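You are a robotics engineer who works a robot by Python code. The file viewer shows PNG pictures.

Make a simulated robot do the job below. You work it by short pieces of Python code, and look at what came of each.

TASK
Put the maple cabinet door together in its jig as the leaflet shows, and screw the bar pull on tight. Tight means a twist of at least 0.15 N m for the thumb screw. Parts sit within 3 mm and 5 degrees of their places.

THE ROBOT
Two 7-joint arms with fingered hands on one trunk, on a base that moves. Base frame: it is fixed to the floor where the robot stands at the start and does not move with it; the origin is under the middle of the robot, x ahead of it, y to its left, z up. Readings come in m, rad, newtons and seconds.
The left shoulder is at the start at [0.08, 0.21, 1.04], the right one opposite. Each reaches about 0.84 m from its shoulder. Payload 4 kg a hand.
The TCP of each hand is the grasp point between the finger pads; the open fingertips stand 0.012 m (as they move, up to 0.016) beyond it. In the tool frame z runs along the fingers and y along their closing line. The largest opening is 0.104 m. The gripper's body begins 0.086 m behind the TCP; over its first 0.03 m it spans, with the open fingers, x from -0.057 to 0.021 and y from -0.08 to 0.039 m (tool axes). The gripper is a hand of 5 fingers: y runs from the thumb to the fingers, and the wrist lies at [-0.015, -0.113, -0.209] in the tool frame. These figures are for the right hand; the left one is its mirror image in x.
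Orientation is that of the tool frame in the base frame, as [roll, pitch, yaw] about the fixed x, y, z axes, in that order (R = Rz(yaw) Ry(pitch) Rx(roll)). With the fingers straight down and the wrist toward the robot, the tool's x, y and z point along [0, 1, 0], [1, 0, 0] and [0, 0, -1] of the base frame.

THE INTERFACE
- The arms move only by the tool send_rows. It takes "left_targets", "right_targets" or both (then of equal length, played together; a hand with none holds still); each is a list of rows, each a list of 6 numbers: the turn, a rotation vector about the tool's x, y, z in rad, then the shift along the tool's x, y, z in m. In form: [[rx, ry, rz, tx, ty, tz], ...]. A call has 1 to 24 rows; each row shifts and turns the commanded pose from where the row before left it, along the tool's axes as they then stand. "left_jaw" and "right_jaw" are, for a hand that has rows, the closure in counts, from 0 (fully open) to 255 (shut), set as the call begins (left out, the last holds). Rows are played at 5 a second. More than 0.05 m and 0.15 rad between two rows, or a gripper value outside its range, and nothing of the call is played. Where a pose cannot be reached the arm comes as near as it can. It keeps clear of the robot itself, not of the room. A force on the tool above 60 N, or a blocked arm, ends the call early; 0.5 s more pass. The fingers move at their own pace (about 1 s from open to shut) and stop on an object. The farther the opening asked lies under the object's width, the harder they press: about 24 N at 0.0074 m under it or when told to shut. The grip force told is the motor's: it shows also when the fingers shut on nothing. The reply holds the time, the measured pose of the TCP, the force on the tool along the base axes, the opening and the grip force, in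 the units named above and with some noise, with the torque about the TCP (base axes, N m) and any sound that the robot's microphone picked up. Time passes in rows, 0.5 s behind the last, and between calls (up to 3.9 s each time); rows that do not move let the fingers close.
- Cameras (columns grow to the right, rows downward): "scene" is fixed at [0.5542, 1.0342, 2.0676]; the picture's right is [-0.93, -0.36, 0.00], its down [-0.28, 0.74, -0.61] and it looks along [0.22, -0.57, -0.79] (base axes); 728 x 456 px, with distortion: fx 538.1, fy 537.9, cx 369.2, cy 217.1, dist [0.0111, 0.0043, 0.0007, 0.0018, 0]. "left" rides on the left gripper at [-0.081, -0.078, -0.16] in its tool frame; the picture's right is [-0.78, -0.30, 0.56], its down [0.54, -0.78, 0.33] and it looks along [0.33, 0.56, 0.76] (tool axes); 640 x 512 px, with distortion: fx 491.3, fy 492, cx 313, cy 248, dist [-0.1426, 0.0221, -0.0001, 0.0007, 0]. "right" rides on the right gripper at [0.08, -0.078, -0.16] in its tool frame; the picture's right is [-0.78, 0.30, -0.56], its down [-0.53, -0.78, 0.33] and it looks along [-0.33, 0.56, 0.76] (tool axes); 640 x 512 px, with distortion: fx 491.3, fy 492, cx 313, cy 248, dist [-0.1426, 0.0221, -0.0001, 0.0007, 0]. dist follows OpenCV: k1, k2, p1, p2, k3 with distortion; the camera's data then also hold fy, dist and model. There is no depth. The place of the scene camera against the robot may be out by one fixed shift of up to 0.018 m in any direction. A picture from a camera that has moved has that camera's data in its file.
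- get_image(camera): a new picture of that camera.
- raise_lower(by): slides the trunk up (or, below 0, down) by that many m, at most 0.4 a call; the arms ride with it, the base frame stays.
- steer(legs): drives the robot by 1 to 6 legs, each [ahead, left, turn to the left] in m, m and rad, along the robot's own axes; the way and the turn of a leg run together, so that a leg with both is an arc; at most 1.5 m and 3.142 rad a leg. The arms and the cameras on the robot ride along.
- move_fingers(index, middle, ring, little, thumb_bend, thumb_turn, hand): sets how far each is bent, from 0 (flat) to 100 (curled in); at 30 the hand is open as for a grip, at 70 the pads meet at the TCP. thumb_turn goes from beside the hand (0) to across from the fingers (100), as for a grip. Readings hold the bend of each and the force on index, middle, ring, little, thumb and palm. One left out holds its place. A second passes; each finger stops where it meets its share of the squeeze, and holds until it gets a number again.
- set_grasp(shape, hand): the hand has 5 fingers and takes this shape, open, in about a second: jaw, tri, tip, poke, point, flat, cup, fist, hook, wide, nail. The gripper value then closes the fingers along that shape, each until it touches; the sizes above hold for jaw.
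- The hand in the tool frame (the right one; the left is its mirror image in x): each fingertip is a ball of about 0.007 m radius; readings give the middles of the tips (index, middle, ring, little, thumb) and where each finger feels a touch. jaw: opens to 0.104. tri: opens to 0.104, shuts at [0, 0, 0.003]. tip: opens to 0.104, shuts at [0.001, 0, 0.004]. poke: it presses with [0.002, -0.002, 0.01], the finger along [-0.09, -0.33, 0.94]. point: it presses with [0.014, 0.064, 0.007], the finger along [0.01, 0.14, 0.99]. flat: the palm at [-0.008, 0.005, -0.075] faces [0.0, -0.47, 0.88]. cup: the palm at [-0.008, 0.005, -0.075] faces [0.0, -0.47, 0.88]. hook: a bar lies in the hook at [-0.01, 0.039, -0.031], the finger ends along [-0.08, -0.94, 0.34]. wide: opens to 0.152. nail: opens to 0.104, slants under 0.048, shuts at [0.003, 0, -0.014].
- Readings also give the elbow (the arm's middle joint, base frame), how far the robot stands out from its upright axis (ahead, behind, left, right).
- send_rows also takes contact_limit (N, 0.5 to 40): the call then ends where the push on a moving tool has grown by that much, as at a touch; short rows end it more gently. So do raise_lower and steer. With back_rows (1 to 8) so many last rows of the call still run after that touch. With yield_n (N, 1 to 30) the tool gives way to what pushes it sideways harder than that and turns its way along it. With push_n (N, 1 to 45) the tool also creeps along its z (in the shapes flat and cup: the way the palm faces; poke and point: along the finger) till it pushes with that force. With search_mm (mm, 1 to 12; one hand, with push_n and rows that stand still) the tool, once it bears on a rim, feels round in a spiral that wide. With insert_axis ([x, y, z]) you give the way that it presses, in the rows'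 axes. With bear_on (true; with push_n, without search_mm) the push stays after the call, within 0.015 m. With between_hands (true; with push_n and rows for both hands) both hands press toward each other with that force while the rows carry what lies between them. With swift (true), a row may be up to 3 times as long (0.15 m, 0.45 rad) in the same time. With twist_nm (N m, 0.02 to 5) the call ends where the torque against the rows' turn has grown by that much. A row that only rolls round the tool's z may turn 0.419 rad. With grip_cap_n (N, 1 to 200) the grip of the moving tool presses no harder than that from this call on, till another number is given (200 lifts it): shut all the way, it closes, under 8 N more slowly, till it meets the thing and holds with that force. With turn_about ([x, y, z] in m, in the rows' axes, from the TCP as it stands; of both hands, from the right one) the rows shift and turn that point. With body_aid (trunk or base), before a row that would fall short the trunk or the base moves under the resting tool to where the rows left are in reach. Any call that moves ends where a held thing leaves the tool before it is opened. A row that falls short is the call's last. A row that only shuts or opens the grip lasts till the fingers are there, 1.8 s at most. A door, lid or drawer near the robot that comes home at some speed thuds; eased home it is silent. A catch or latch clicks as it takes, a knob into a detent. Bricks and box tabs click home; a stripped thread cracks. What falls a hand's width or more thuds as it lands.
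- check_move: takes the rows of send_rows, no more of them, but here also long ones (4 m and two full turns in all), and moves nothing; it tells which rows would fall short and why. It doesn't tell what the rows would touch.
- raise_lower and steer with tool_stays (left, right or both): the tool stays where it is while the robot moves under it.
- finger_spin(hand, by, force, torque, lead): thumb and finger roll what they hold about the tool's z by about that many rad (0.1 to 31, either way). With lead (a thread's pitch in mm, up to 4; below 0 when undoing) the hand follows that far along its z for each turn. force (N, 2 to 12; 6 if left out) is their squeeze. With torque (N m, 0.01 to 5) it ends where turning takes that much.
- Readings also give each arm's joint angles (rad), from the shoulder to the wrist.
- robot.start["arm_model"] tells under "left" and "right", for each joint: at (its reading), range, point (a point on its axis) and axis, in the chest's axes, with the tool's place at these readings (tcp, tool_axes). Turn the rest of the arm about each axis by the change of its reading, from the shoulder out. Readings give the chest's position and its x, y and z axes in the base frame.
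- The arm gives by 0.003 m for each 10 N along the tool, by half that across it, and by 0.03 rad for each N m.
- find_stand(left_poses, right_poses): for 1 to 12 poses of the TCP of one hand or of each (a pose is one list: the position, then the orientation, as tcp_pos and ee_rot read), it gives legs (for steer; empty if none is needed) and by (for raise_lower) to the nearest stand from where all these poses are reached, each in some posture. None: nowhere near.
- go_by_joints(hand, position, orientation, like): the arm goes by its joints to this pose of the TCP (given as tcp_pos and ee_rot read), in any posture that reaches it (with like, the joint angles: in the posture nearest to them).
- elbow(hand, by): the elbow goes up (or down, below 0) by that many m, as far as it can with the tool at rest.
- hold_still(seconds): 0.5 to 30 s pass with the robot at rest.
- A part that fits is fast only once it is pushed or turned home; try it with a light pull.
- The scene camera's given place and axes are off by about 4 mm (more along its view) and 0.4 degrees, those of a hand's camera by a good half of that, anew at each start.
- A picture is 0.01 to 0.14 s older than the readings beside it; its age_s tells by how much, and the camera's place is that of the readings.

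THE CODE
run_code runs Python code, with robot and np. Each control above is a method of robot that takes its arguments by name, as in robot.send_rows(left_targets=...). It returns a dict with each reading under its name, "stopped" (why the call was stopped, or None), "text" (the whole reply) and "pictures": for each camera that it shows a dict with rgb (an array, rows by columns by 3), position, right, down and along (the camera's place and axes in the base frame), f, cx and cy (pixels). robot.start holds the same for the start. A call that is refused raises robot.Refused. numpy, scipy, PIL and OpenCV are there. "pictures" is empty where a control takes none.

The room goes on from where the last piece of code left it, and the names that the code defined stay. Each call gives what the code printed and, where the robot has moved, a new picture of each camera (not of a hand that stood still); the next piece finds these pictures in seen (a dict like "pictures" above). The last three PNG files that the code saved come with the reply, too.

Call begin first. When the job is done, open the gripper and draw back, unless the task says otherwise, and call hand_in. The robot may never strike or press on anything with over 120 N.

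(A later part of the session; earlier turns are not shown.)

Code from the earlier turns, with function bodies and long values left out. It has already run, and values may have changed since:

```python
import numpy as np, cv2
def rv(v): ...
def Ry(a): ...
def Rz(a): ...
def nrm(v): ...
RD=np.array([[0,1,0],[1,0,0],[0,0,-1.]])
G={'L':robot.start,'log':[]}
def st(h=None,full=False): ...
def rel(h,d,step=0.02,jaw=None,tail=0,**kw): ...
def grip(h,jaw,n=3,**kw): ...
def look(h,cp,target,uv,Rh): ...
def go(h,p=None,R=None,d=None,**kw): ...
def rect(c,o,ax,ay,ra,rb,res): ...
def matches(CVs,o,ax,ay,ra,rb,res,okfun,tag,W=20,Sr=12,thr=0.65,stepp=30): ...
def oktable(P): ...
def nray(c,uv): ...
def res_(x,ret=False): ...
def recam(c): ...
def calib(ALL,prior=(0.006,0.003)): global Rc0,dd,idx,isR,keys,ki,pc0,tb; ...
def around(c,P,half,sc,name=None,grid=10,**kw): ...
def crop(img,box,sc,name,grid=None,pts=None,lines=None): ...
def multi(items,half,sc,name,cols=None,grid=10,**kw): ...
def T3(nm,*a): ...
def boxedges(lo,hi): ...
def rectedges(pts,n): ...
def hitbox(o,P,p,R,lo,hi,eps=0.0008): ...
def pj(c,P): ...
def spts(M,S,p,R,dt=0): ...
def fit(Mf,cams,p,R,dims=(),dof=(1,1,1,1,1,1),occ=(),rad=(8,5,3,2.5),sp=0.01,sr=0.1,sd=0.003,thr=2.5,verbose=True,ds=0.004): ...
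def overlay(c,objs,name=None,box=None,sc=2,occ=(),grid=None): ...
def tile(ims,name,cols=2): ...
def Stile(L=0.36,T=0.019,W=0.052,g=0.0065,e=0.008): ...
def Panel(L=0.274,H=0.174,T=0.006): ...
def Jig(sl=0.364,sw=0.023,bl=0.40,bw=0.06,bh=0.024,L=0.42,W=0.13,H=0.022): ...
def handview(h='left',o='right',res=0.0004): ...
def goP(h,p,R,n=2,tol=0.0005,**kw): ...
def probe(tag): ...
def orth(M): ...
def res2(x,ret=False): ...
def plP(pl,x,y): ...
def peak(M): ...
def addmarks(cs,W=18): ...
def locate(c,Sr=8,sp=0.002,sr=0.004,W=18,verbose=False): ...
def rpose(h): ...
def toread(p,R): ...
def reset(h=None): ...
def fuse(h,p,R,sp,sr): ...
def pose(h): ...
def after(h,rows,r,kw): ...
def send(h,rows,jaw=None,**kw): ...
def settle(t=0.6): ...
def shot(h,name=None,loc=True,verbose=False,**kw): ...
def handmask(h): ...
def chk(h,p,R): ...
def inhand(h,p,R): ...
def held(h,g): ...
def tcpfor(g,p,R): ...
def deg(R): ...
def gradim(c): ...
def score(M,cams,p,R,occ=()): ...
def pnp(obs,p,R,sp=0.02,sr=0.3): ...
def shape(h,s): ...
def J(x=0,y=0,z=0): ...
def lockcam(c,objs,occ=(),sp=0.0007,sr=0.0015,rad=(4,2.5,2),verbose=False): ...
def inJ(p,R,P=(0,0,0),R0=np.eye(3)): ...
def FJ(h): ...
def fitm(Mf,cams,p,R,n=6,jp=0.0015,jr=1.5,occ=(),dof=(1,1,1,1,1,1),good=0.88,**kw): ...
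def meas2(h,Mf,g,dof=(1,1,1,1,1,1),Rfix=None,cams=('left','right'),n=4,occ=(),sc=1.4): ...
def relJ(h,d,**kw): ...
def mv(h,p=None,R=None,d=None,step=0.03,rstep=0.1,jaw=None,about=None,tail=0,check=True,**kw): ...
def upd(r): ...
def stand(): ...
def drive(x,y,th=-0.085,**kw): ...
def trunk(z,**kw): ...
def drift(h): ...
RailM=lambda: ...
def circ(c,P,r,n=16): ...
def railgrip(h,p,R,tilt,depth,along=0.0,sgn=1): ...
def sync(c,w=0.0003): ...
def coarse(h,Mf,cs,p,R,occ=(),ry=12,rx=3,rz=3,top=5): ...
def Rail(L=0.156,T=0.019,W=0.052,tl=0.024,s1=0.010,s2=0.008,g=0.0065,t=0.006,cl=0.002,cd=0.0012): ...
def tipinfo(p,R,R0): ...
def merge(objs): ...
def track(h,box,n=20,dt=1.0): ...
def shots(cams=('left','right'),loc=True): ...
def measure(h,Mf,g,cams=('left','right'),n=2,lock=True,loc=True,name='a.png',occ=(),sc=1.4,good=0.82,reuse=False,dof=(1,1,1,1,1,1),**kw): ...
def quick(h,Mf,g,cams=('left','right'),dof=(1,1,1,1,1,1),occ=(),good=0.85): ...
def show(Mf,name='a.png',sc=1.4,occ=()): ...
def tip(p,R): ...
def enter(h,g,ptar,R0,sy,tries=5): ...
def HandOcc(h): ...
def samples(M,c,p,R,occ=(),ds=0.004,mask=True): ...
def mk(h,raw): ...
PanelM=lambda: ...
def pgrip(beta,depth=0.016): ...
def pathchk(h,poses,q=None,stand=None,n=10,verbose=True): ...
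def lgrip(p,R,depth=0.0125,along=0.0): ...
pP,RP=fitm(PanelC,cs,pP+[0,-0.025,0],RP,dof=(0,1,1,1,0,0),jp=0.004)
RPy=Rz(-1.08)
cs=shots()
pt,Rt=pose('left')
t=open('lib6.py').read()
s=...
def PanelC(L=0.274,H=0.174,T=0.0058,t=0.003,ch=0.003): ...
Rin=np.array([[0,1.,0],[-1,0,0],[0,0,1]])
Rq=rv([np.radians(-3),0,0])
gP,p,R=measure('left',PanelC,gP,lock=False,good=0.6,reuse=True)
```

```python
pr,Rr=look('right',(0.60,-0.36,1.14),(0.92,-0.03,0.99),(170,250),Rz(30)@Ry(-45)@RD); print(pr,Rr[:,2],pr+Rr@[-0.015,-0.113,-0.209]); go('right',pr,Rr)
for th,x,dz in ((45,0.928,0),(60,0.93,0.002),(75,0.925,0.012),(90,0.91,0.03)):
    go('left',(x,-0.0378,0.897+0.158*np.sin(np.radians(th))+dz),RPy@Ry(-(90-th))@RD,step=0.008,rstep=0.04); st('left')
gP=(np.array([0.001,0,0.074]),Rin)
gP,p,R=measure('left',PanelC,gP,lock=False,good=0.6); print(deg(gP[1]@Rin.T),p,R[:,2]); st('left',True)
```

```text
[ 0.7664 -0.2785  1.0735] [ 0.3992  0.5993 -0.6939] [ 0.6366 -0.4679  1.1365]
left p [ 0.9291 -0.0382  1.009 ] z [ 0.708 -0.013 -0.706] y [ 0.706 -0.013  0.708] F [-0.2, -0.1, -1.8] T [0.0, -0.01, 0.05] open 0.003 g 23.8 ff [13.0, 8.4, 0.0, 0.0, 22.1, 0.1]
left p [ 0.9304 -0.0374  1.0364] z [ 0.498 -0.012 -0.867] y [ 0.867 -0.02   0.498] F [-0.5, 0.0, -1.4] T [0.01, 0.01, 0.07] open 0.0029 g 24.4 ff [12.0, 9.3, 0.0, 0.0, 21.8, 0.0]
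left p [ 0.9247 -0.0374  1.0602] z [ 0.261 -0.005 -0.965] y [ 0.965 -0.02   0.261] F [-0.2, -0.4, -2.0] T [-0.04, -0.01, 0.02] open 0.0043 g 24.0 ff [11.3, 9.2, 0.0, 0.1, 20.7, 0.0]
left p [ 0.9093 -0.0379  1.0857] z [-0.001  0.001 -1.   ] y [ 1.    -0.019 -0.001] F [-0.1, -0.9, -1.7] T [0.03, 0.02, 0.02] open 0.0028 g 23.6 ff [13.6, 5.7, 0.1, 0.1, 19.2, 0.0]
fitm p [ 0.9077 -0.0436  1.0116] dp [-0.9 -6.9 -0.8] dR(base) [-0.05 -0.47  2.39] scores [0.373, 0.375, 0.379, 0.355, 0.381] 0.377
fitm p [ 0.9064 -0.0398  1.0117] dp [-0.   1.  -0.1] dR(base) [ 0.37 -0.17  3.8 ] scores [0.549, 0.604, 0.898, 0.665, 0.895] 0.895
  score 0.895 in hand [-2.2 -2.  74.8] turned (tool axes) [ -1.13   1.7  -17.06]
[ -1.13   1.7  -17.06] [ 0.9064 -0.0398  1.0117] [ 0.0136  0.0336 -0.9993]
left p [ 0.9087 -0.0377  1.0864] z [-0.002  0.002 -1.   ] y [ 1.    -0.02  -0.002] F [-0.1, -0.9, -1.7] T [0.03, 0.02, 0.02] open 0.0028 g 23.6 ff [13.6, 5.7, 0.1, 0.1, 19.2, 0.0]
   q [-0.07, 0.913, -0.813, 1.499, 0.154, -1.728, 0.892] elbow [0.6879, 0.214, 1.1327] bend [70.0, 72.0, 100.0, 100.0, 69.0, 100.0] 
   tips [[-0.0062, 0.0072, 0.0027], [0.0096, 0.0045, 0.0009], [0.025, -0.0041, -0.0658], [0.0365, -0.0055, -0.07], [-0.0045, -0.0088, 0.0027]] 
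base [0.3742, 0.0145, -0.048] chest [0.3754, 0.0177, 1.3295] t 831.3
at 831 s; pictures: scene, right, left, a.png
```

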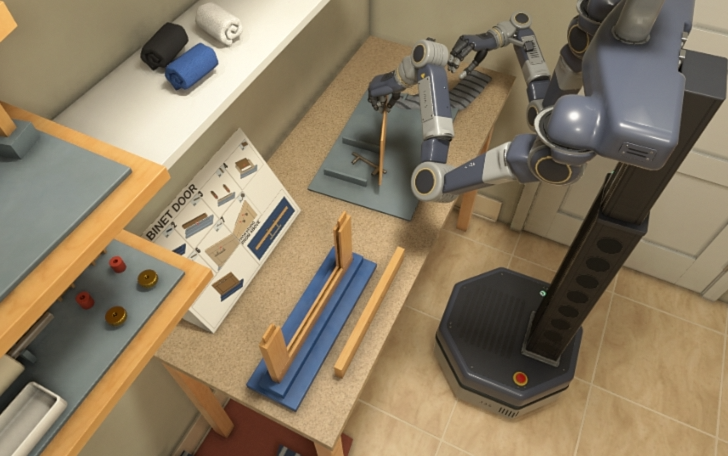

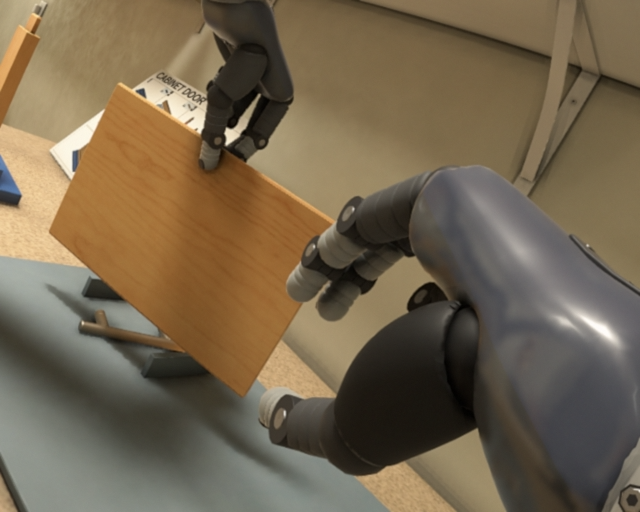

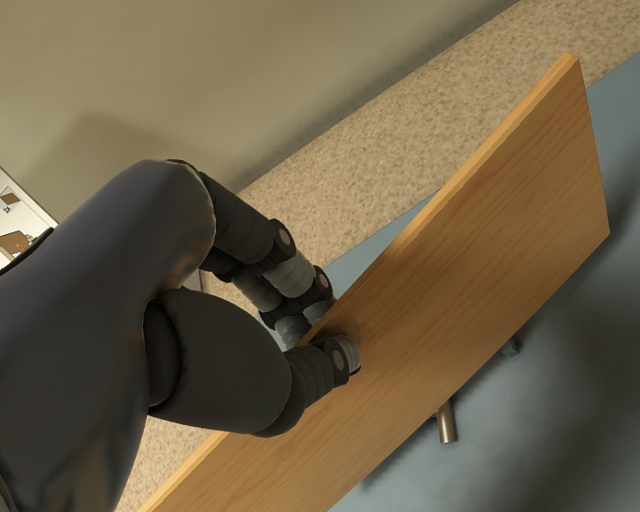

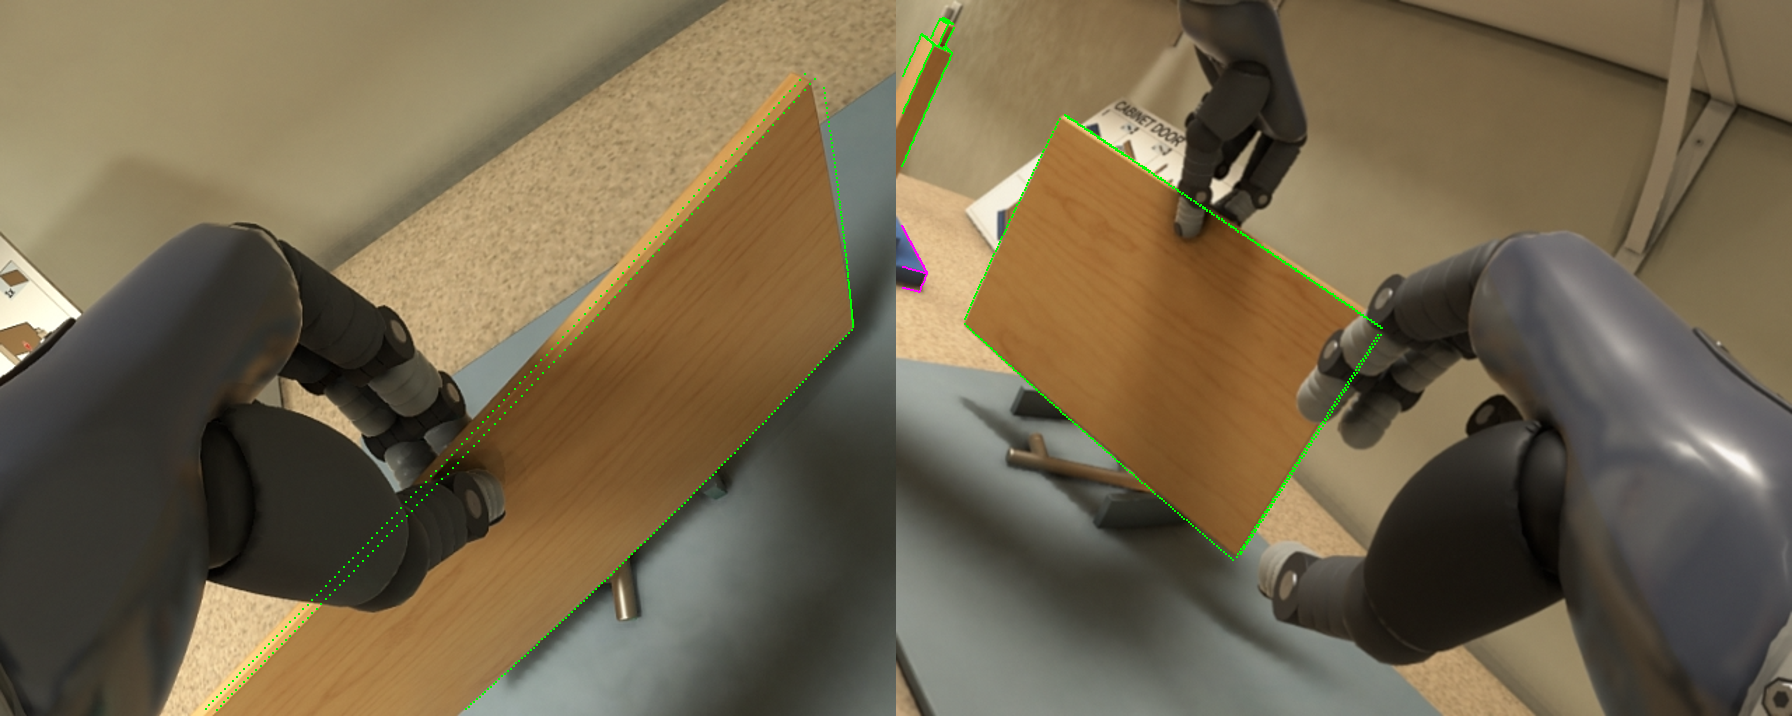

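```python
def ginfo(h,g):
    L=G['L']; return 'c',(g[0]*1000).round(1),'rot',deg(g[1]@Rin.T),'ff',L[h+'_finger forces'],'tips',(np.array(L[h+'_fingertips'])[[0,1,4]]*1000).round(0).tolist()
for i in range(4):
    settle(1.0); gP,p,R=measure('left',PanelC,gP,lock=False,good=0.6,n=3); print(*ginfo('left',gP))
```

```text
fitm p [ 0.9016 -0.0485  1.0134] dp [-4.8 -8.7  1.7] dR(base) [-2.83 -2.74  5.11] scores [0.317, 0.316, 0.514, 0.31, 0.512, 0.311] 0.52
fitm p [ 0.9053 -0.0459  1.0126] dp [-1.3 -1.   1.5] dR(base) [-0.52  0.68 -0.51] scores [0.989, 0.988, 0.989, 0.956, 0.992, 0.881] 0.988
  score 0.988 in hand [-8.3 -3.  73.8] turned (tool axes) [  4.31  -5.75 -13.39]
c [-8.3 -3.  73.8] rot [  4.23  -3.26 -30.41] ff [14.7, 6.2, 0.0, 0.0, 20.1, 0.0] tips [[-2.0, 9.0, 3.0], [10.0, 3.0, 0.0], [-5.0, -6.0, 2.0]]
fitm p [ 0.9135 -0.0523  1.011 ] dp [ 8.2 -6.4 -1.7] dR(base) [5.25 3.54 3.8 ] scores [0.305, 0.303, 0.38, 0.338, 0.385, 0.301] 0.391
fitm p [ 0.918  -0.0514  1.0104] dp [-0.4  0.1 -0. ] dR(base) [ 0.04 -0.26 -0.1 ] scores [0.369, 0.391, 0.388, 0.377, 0.387, 0.38] 0.393
fitm p [ 0.9036 -0.0359  1.0129] dp [ 1.6 -0.7 -0. ] dR(base) [0.23 0.49 1.79] scores [0.409, 0.41, 0.4, 0.391, 0.412, 0.417] 0.417
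Traceback (most recent call last):
  File "code126", line 4, in <module>
    settle(1.0); gP,p,R=measure('left',PanelC,gP,lock=False,good=0.6,n=3); print(*ginfo('left',gP))
                        ~~~~~~~^^^^^^^^^^^^^^^^^^^^^^^^^^^^^^^^^^^^^^^^^^
RuntimeError: poor fit 0.42
at 833 s; pictures: scene, a.png
```

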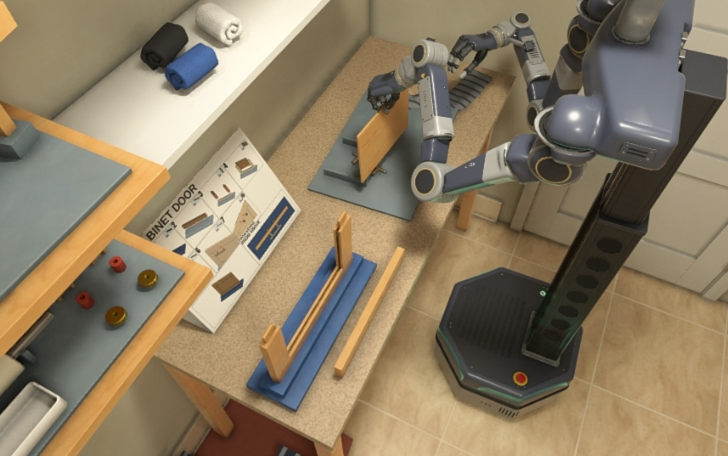

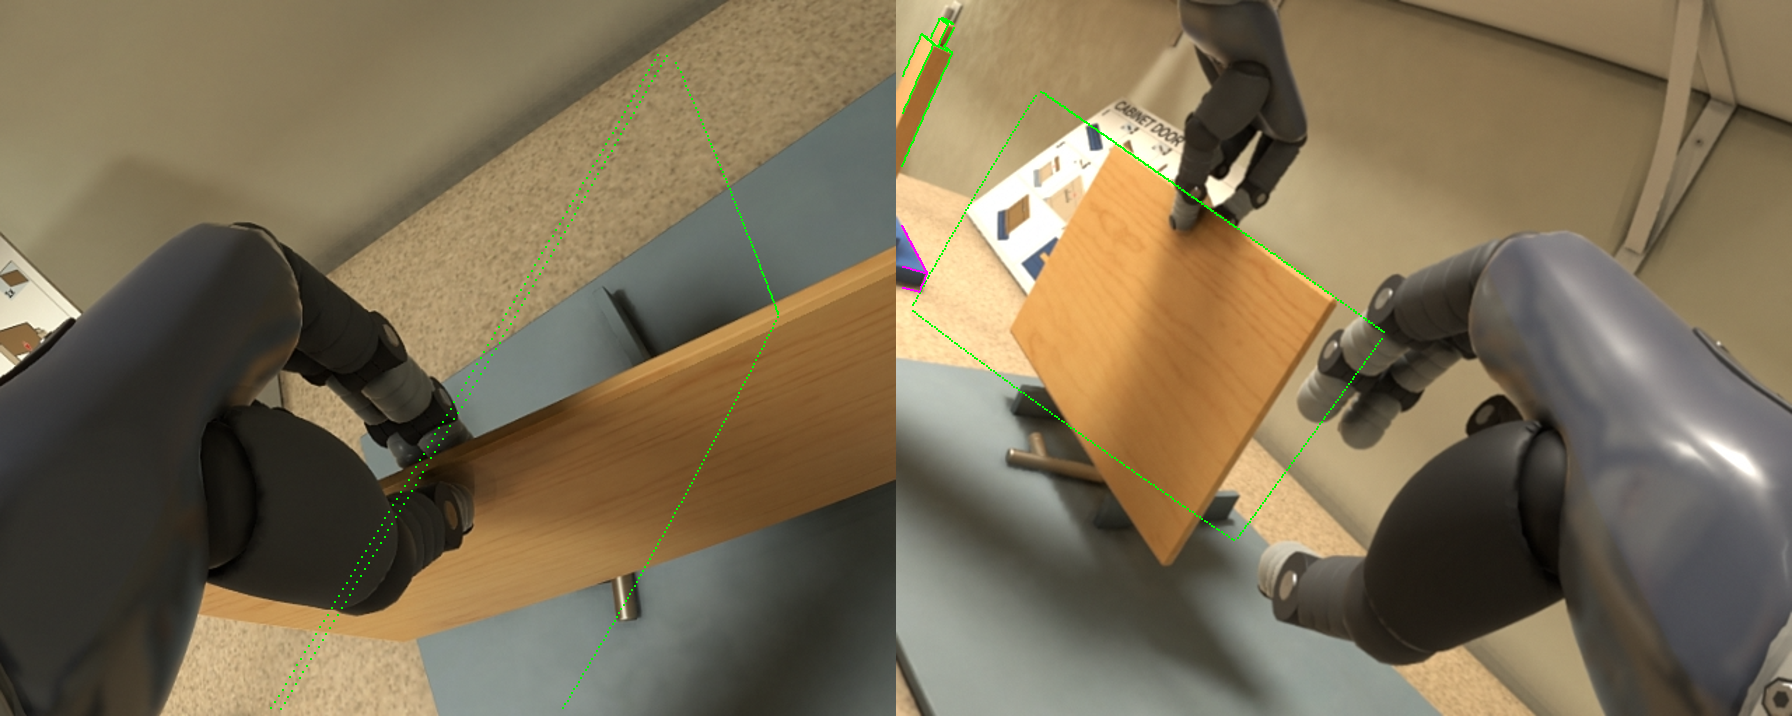

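```python
rel('left',[0.045,0,0],step=0.01,grip_cap_n=12)
r=rel('left',[0,0,-0.022],step=0.008); r=rel('left',[0,0,-0.014],step=0.002,contact_limit=2); settle(); st('left',True)
cs=shots(); tile([crop(c,(0,0,640,512),1.4,None) for c in cs],'a.png')
```

```text
left p [ 0.9541 -0.0379  1.0505] z [-0.002  0.001 -1.   ] y [ 1.    -0.019 -0.002] F [-0.7, -1.1, -2.3] T [-0.02, -0.03, 0.01] open 0.0007 g 12.0 ff [2.5, 7.0, 0.0, 0.1, 9.1, 0.0]
   q [-0.068, 0.923, -0.815, 1.297, 0.161, -1.532, 0.86] elbow [0.691, 0.2131, 1.1362] bend [72.0, 65.0, 100.0, 100.0, 70.0, 100.0] 
   tips [[-0.0083, 0.0013, 0.0007], [0.0089, 0.0106, 0.0056], [0.025, -0.0041, -0.0658], [0.0365, -0.0055, -0.07], [0.014, -0.0033, -0.0012]] 
base [0.3742, 0.0145, -0.048] chest [0.3754, 0.0177, 1.3291] t 838.5
at 839 s; pictures: scene, left, a.png
```

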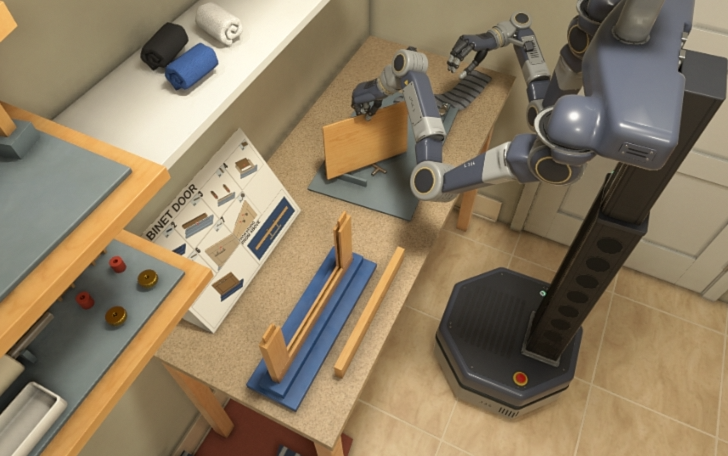

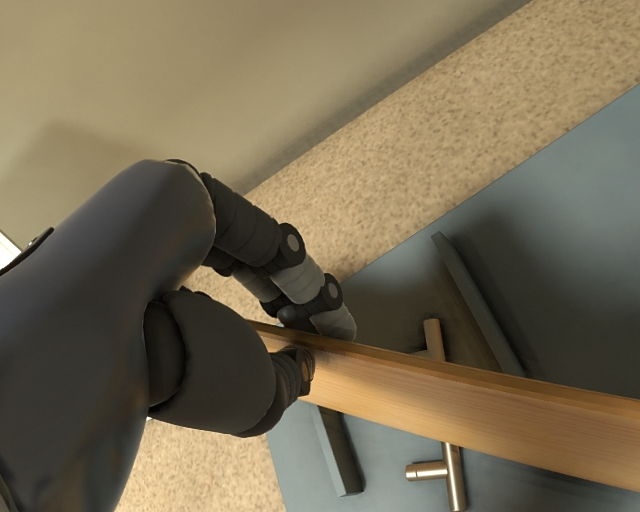

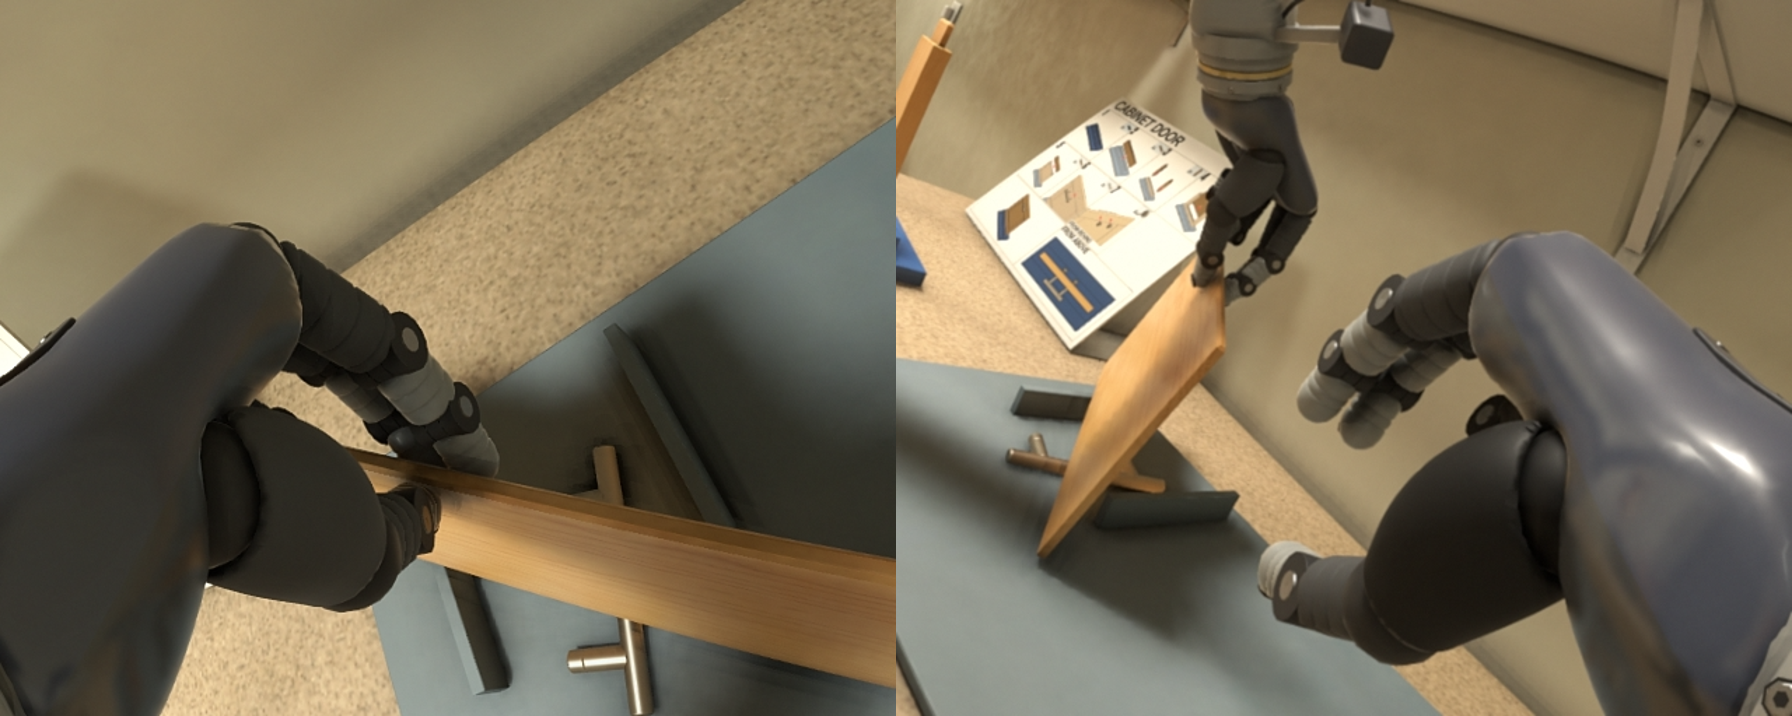

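```python
def yawfit(h,Mf,cs,g,yaws,occ=(),n=3):
    pt,Rt=pose(h);res=[];M=Mf();cb=[]
    for c in cs:
        c2=dict(c);im=cv2.GaussianBlur(c['rgb'].astype(np.float32),(0,0),2.5); c2['G']=(cv2.Sobel(im,cv2.CV_32F,1,0)/4,cv2.Sobel(im,cv2.CV_32F,0,1)/4);cb.append(c2)
    for a in yaws:
        for b in(-8,-4,0,4,8):
            for d in(-6,0,6):
                D=Rz(a)@rv(np.radians([b,d,0])); pp=pt+Rt@D@g[0];RR=Rt@D@g[1];res.append((score(M,cb,pp,RR,occ),pp,RR))
    res.sort(key=lambda t:-t[0]);best=None
    for s,pp,RR in res[:8]:
        try: p_,R_,_=fit(Mf,cs,pp,RR,occ=occ,rad=(14,8,4,2),verbose=False,ds=0.006)
        except ValueError: continue
        s=score(M,cs,p_,R_,occ)
        if best is None or s>best[0]: best=(s,p_,R_)
    G['cs']=cs;G['fit']=best[1:];G['score']=best[0]; return inhand(h,*best[1:]),best[1],best[2]
g0=(np.array([0,0,0.074]),Rin)
gP,p,R=yawfit('left',PanelC,cs,g0,np.arange(25,56,3)); print(G['score'],*ginfo('left',gP)); show(PanelC)
print([ (p+R@[0,s*0.137,0.087]).round(4) for s in(-1,0,1)])
```

```text
0.6489937482046982 c [-2.7  8.6 75.5] rot [-3.18 -9.86 38.18] ff [2.5, 7.0, 0.0, 0.1, 9.1, 0.0] tips [[-8.0, 1.0, 1.0], [9.0, 11.0, 6.0], [14.0, -3.0, -1.0]]
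[array([ 0.8747, -0.1605,  0.9085]), array([ 0.9616, -0.0563,  0.8891]), array([1.0484, 0.0478, 0.8697])]
at 839 s; pictures: a.png
```

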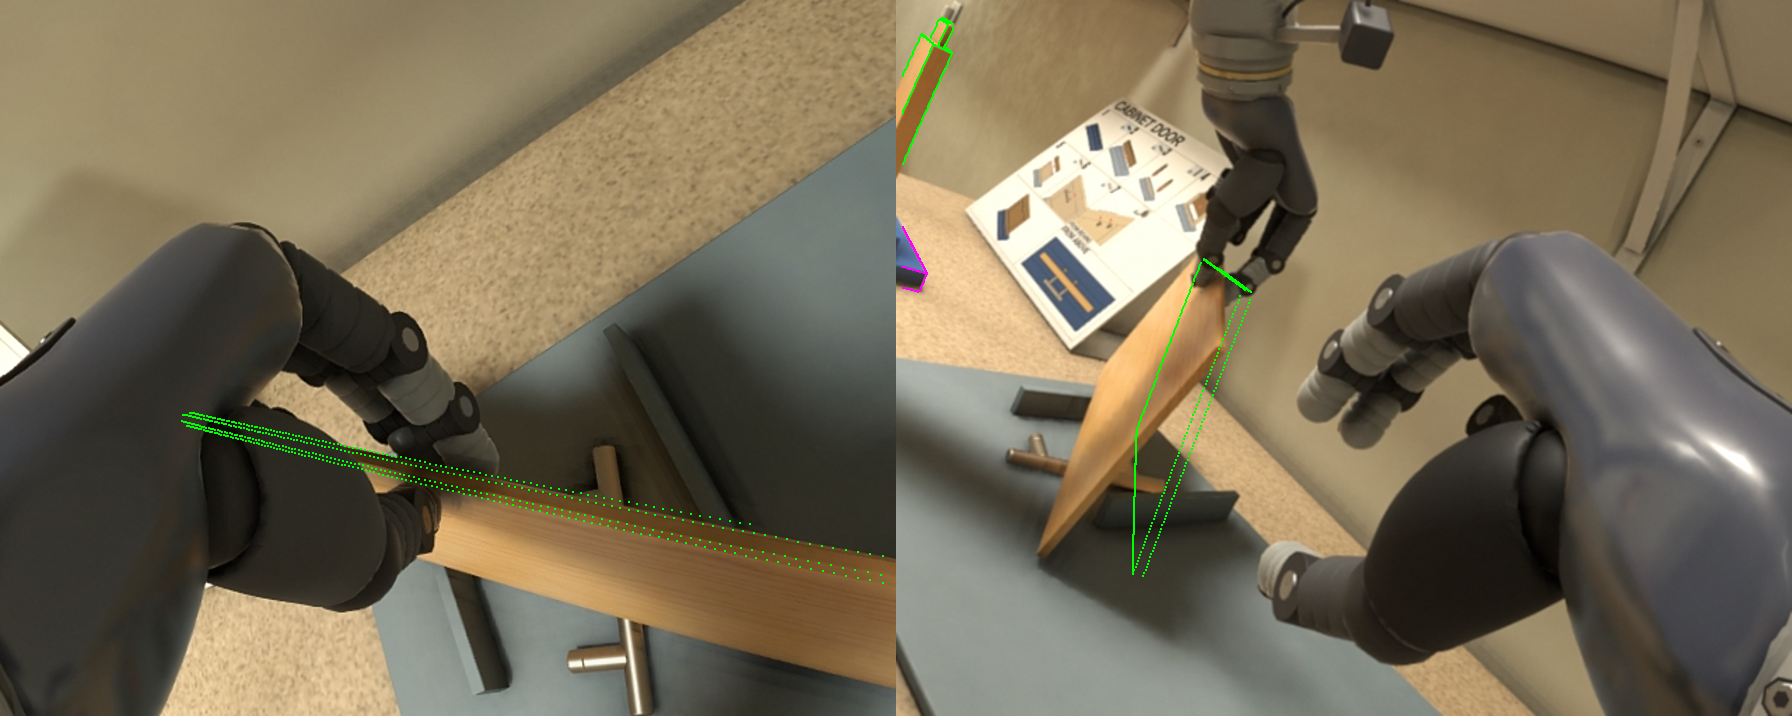

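```python
cr=cs[1]
p,R=pnp([(cr,(0,-0.137,0.087),(104,397)),(cr,(0,-0.137,-0.087),(232.5,247)),(cr,(0,0.137,0.087),(139,284))],p,R,sp=0.01,sr=0.3)
p,R=fitm(PanelC,cs,p,R,n=4); gP=inhand('left',p,R); G['fit']=(p,R); print(*ginfo('left',gP)); show(PanelC)
print([ (p+R@[0,s*0.137,0.087]).round(4) for s in(-1,0,1)], R.T@(pose('left')[0]-p))
```

```text
pnp res [-0.4  0.7  0.4 -0.5  0.4 -0.3]
fitm p [ 0.9499 -0.016   0.9752] dp [-15.8 -14.1  21.9] dR(base) [ 4.21 -4.77 -0.12] scores [0.554, 0.686, 0.908, 0.669, 0.906, 0.454, 0.907] 0.894
c [22.1 -4.3 75.1] rot [ 9.03  8.49 37.67] ff [2.5, 7.0, 0.0, 0.1, 9.1, 0.0] tips [[-8.0, 1.0, 1.0], [9.0, 11.0, 6.0], [14.0, -3.0, -1.0]]
[array([ 0.8549, -0.105 ,  0.8784]), array([0.9415, 0.0005, 0.8902]), array([1.0282, 0.1059, 0.902 ])] [-0.0021 -0.0081 -0.0779]
at 839 s; pictures: a.png
```

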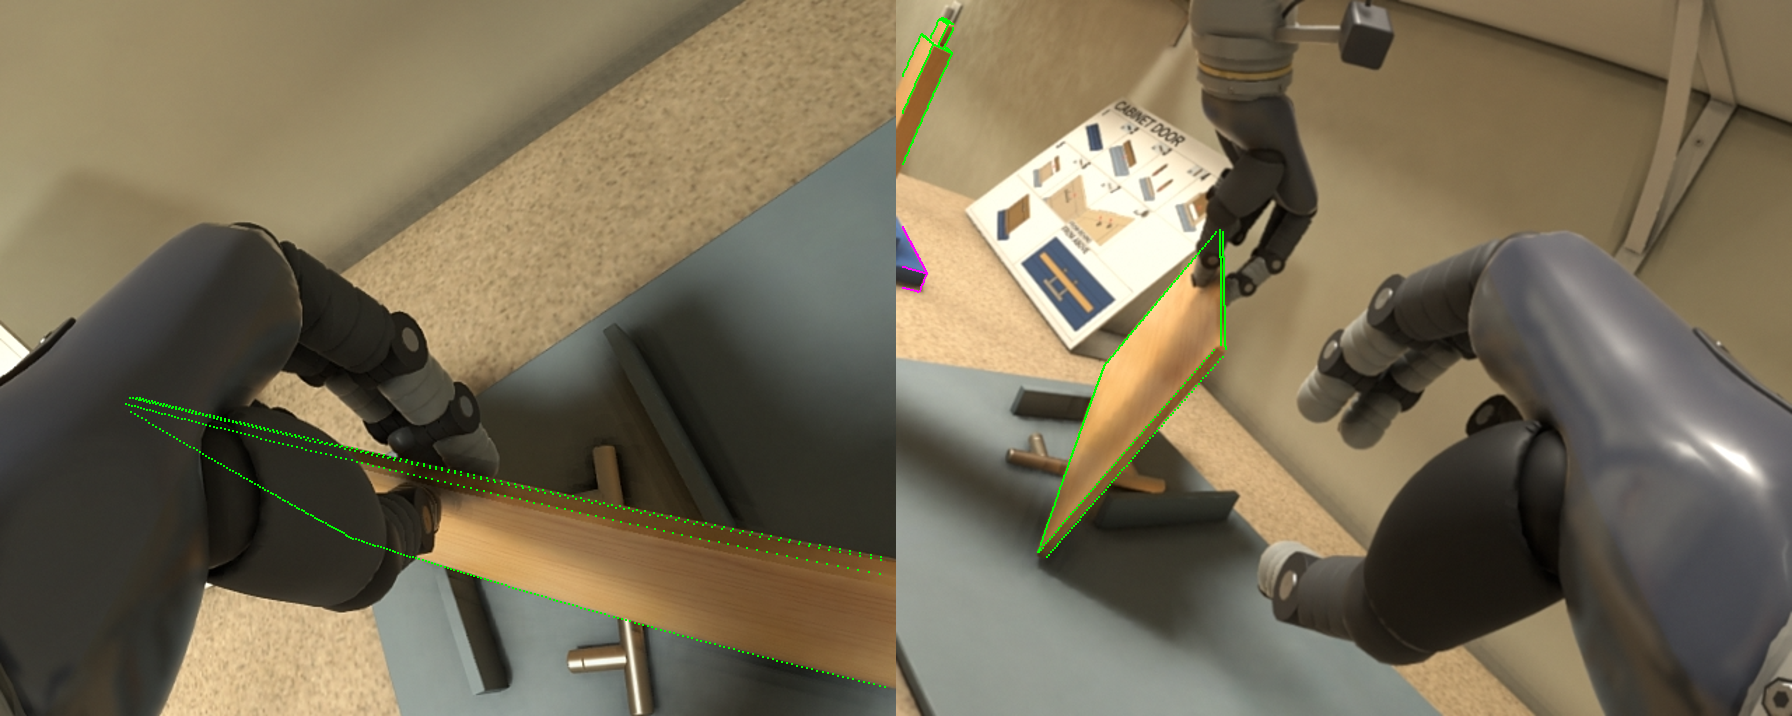

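```python
pP3,RP3=p,R
r=rel('left',[0,0,-0.004],step=0.001,grip_cap_n=5,contact_limit=2.5); settle(); st('left',True)
cs=shots(); p,R=fitm(PanelC,cs,pP3-[0,0,0.003],RP3,n=4); G['cs']=cs;G['fit']=(p,R); gP=inhand('left',p,R); print(*ginfo('left',gP)); show(PanelC)
print([ (p+R@[0,s*0.137,0.087]).round(4) for s in(-1,0,1)], R.T@(pose('left')[0]-p),R[:,0])
```

```text
>> stopped in row 4 (left hand): the force on the tool changed by as much as was asked
left p [ 0.9548 -0.0384  1.0484] z [-0.002  0.    -1.   ] y [ 1.    -0.021 -0.002] F [-0.3, -0.7, 0.1] T [-0.01, 0.02, -0.05] open 0.0014 g 4.9 ff [1.2, 4.5, 0.0, 0.0, 5.4, 0.0]
   q [-0.068, 0.923, -0.813, 1.292, 0.161, -1.529, 0.857] elbow [0.6937, 0.2121, 1.1398] bend [71.0, 65.0, 100.0, 100.0, 70.0, 100.0] 
   tips [[-0.009, 0.0025, 0.0019], [0.0081, 0.0116, 0.0059], [0.0257, -0.0051, -0.0638], [0.0364, -0.0057, -0.0689], [0.0095, -0.006, 0.0012]] 
base [0.3742, 0.0145, -0.048] chest [0.3754, 0.0178, 1.3291] t 840.5
fitm p [ 0.9594 -0.0086  0.9732] dp [9.4 7.4 1. ] dR(base) [-0.96 -1.47  3.37] scores [0.454, 0.51, 0.652, 0.457, 0.65, 0.497, 0.847] 0.854
c [29.6  3.9 75.9] rot [ 7.54  7.79 34.17] ff [1.2, 4.5, 0.0, 0.0, 5.4, 0.0] tips [[-9.0, 2.0, 2.0], [8.0, 12.0, 6.0], [10.0, -6.0, 1.0]]
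[array([ 0.8722, -0.1045,  0.8756]), array([0.9522, 0.006 , 0.8878]), array([1.0323, 0.1165, 0.8999])] [-0.0008 -0.0197 -0.0792] [-0.8076  0.5665  0.1638]
at 841 s; pictures: scene, a.png
```

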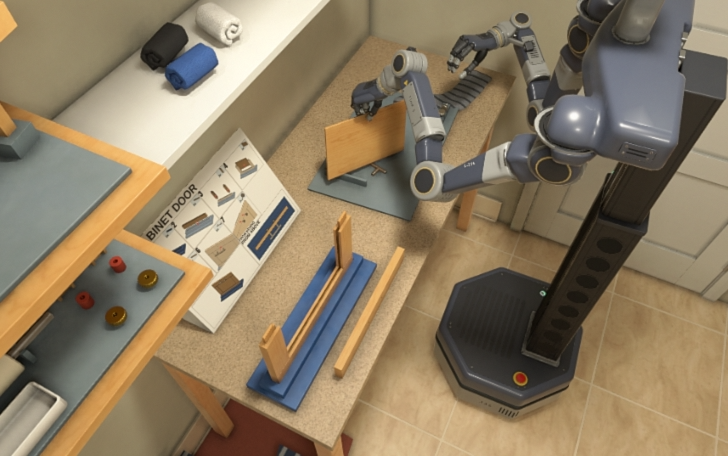

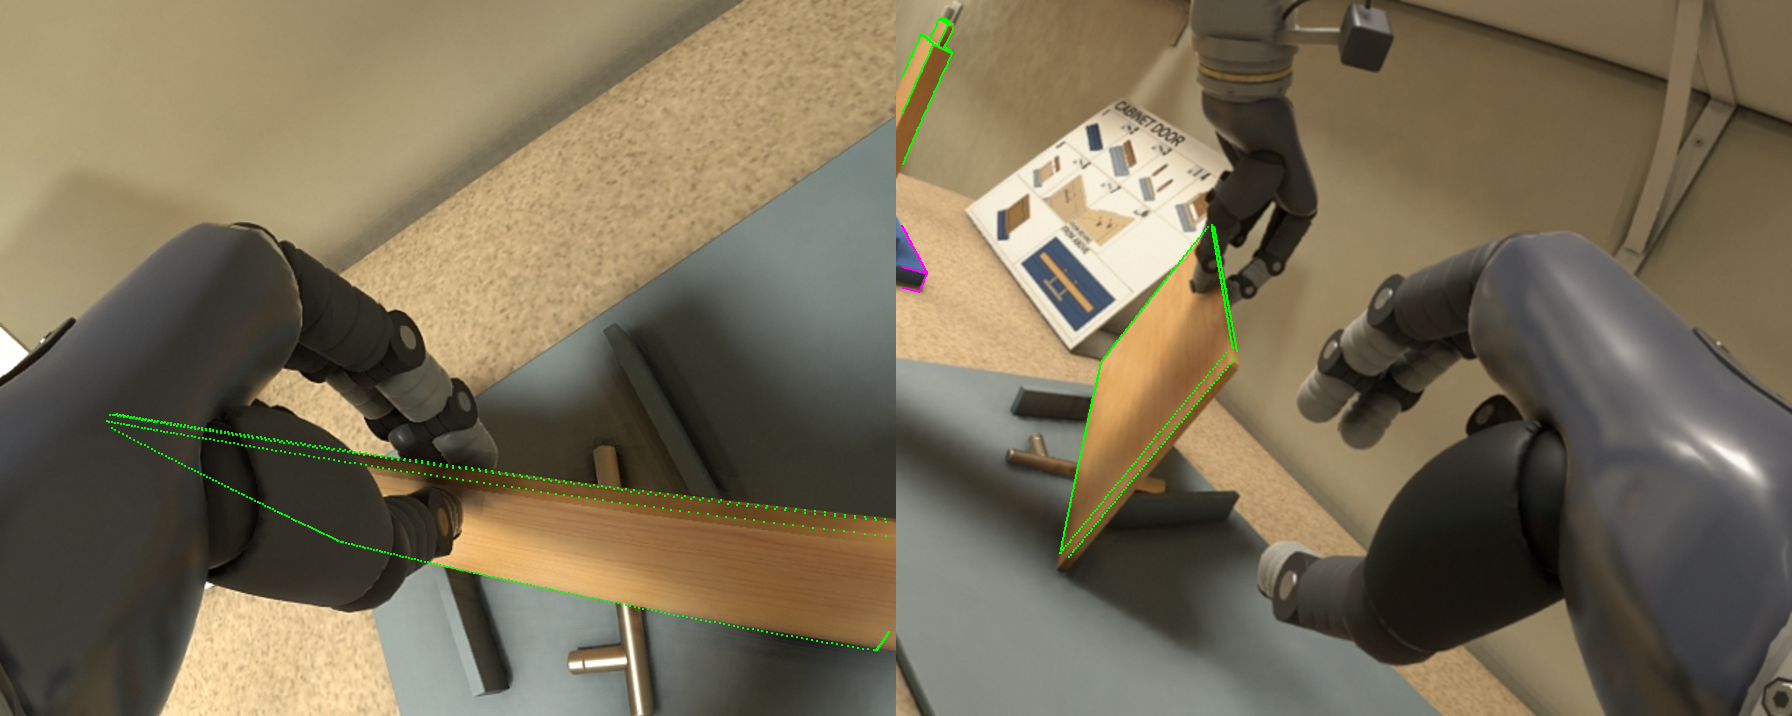

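```python
p,R=fitm(PanelC,cs,p-R[:,1]*0.012,R,n=4); G['fit']=(p,R); gP=inhand('left',p,R); print(*ginfo('left',gP))
print([ (p+R@[0,s*0.137,0.087]).round(4) for s in(-1,0,1)], R.T@(pose('left')[0]-p),R[:,0])
ax=R[:,1]; b0=p+R@[0,0,0.087]
from scipy.optimize import brentq
a=brentq(lambda a:(rv(ax*a)@R[:,0])[2],-0.5,0.5); print(np.degrees(a))
D=rv(ax*a); pt,Rt=pose('left'); pn=b0+D@(pt-b0); print(pn-pt)
if G['score']>0.88:
    r=mv('left',pn,Rt,step=0.003,contact_limit=3); settle(); st('left',True)
    cs=shots(); p,R=fitm(PanelC,cs,b0+D@(p-b0),D@R,n=6); G['cs']=cs;G['fit']=(p,R); gP=inhand('left',p,R); print(*ginfo('left',gP))
    print([ (p+R@[0,s*0.137,0.087]).round(4) for s in(-1,0,1)], R.T@(pose('left')[0]-p),R[:,0])
show(PanelC)
```

```text
fitm p [ 0.9516 -0.0188  0.9733] dp [-0.8 -0.6  1.1] dR(base) [ 0.78 -0.79  0.4 ] scores [0.911, 0.913, 0.912, 0.912, 0.913, 0.713, 0.913] 0.911
c [19.2 -3.7 75.8] rot [ 7.05  8.76 33.67] ff [1.2, 4.5, 0.0, 0.0, 5.4, 0.0] tips [[-9.0, 2.0, 2.0], [8.0, 12.0, 6.0], [10.0, -6.0, 1.0]]
[array([ 0.8665, -0.1141,  0.8732]), array([ 0.9455, -0.0031,  0.888 ]), array([1.0246, 0.1078, 0.9027])] [-0.0014 -0.0055 -0.0781] [-0.8138  0.5586  0.1602]
-9.27378418310531
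[-0.0218  0.0152  0.0024]
left p [ 0.9326 -0.0226  1.0514] z [-0.001  0.    -1.   ] y [ 1.    -0.021 -0.001] F [0.4, -0.2, -0.3] T [-0.05, -0.04, -0.08] open 0.0012 g 4.6 ff [1.5, 3.8, 0.1, 0.0, 5.2, 0.0]
   q [-0.016, 0.859, -0.827, 1.431, 0.14, -1.595, 0.852] elbow [0.678, 0.2254, 1.1239] bend [71.0, 65.0, 100.0, 100.0, 70.0, 100.0] 
   tips [[-0.0085, 0.0033, 0.0032], [0.0081, 0.0116, 0.0059], [0.0257, -0.0051, -0.0638], [0.0364, -0.0057, -0.0689], [0.0072, -0.0071, 0.0019]] 
base [0.3742, 0.0145, -0.048] chest [0.3752, 0.0177, 1.3291] t 843.4
fitm p [ 0.9423 -0.0028  0.9775] dp [2.2 8.  3.1] dR(base) [-1.64  0.38  4.88] scores [0.412, 0.434, 0.579, 0.436, 0.585, 0.453, 0.715, 0.523, 0.483] 0.743
c [19.7  9.9 73.8] rot [-1.85  4.38 29.34] ff [1.5, 3.8, 0.1, 0.0, 5.2, 0.0] tips [[-8.0, 3.0, 3.0], [8.0, 12.0, 6.0], [7.0, -7.0, 2.0]]
[array([ 0.8772, -0.1148,  0.8798]), array([0.9466, 0.0028, 0.8908]), array([1.016 , 0.1204, 0.9019])] [-0.002  -0.016  -0.0753] [-0.8608  0.5089 -0.0101]
at 843 s; pictures: scene, left, a.png
```

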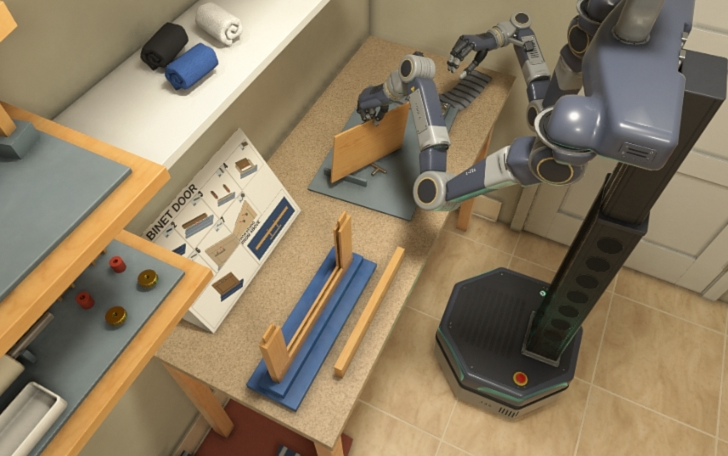

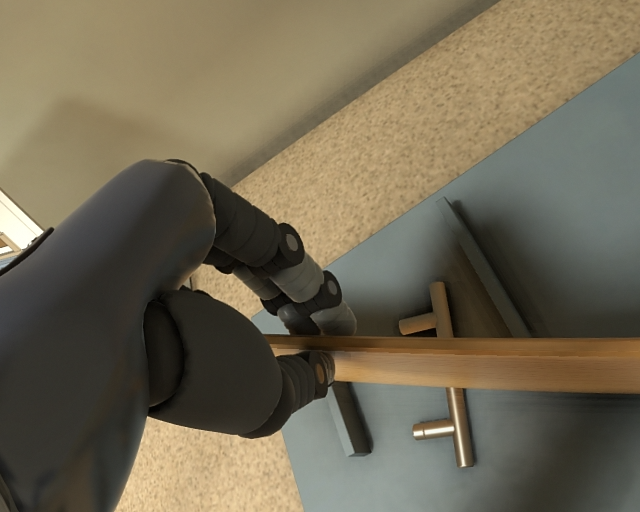

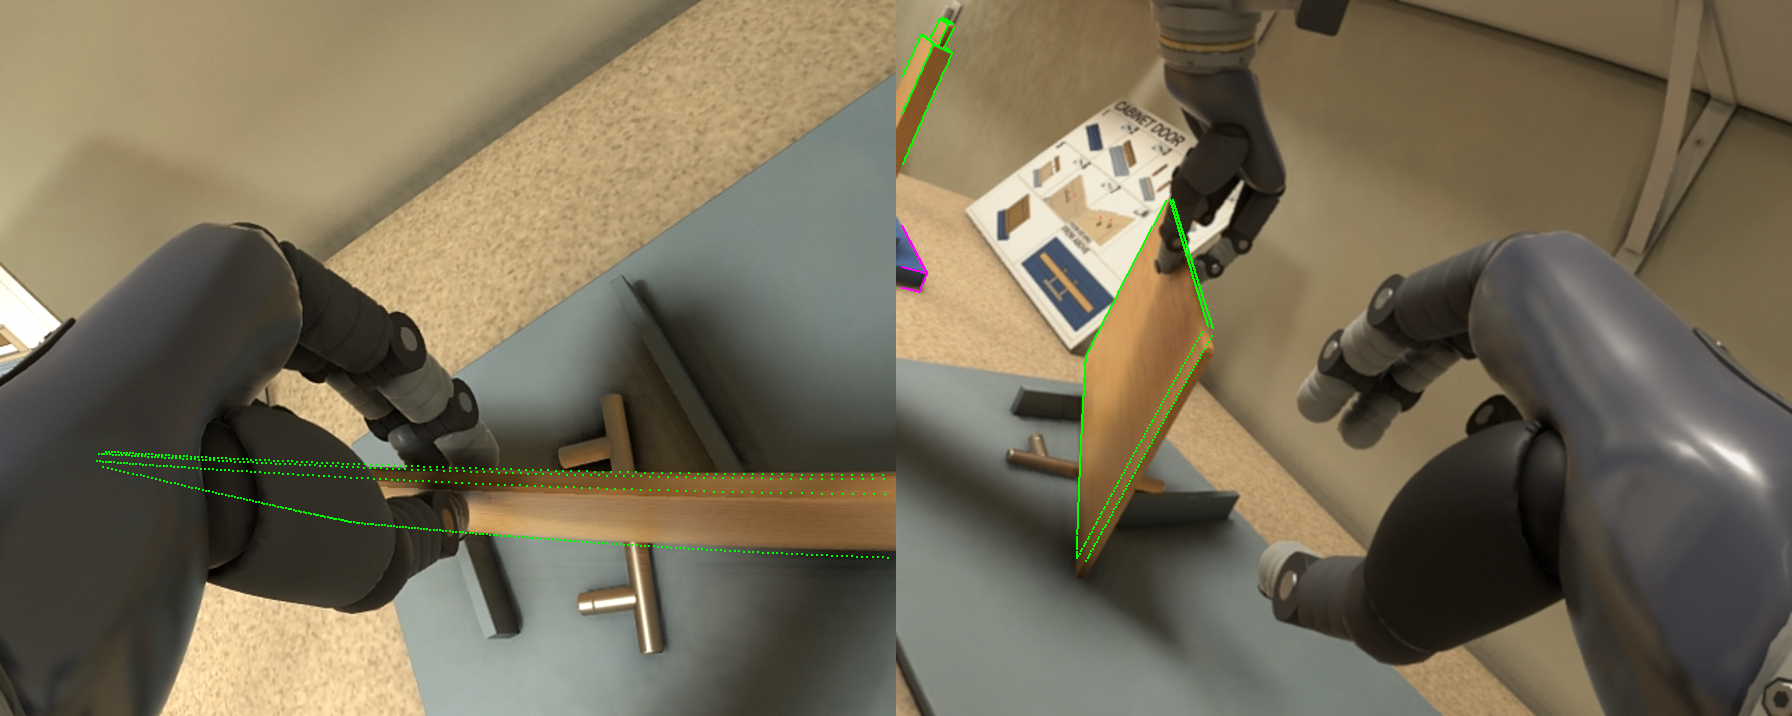

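```python
def fitP(cs,p,R,n=3,shifts=(-0.012,0,0.012),occ=()):
    best=None
    for s in shifts:
        for rad in((12,7,4,2),(6,4,2)):
            try: p_,R_,_=fit(PanelC,cs,p+R[:,1]*s,R,occ=occ,rad=rad,verbose=False,ds=0.006)
            except ValueError: continue
            sc=score(PanelC(),cs,p_,R_,occ)
            if best is None or sc>best[0]: best=(sc,p_,R_)
    p,R=fitm(PanelC,cs,best[1],best[2],n=n,occ=occ); G['cs']=cs;G['fit']=(p,R); return p,R
def pinfo(p,R): print('bottom',[ (p+R@[0,s*0.137,0.087]).round(4) for s in(-1,0,1)],'tcp in panel',(R.T@(pose('left')[0]-p)*1000).round(1),'n',R[:,0])
p,R=fitP(cs,p,R); gP=inhand('left',p,R); print(*ginfo('left',gP)); pinfo(p,R)
Rt=R@Rin.T; pt=pose('left')[0]
if G['score']>0.88:
    r=mv('left',pt,Rt,rstep=0.04,grip_cap_n=4,contact_limit=3); settle(); st('left',True)
    cs=shots(); p,R=fitP(cs,p,R); gP=inhand('left',p,R); print(*ginfo('left',gP)); pinfo(p,R)
show(PanelC)
```

```text
fitm p [ 0.9379 -0.011   0.9746] dp [ 0. -0.  0.] dR(base) [-0.01 -0.   -0.01] scores [0.864, 0.864, 0.863, 0.864, 0.864, 0.723] 0.864
c [11.4  5.6 76.7] rot [-2.73  5.81 28.51] ff [1.5, 3.8, 0.1, 0.0, 5.2, 0.0] tips [[-8.0, 3.0, 3.0], [8.0, 12.0, 6.0], [7.0, -7.0, 2.0]]
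bottom [array([ 0.8765, -0.122 ,  0.8734]), array([ 0.944 , -0.0037,  0.8881]), array([1.0115, 0.1146, 0.9029])] tcp in panel [ -2.1  -4.3 -77.6] n [-0.8675  0.4971 -0.0193]
at 843 s; pictures: a.png
```

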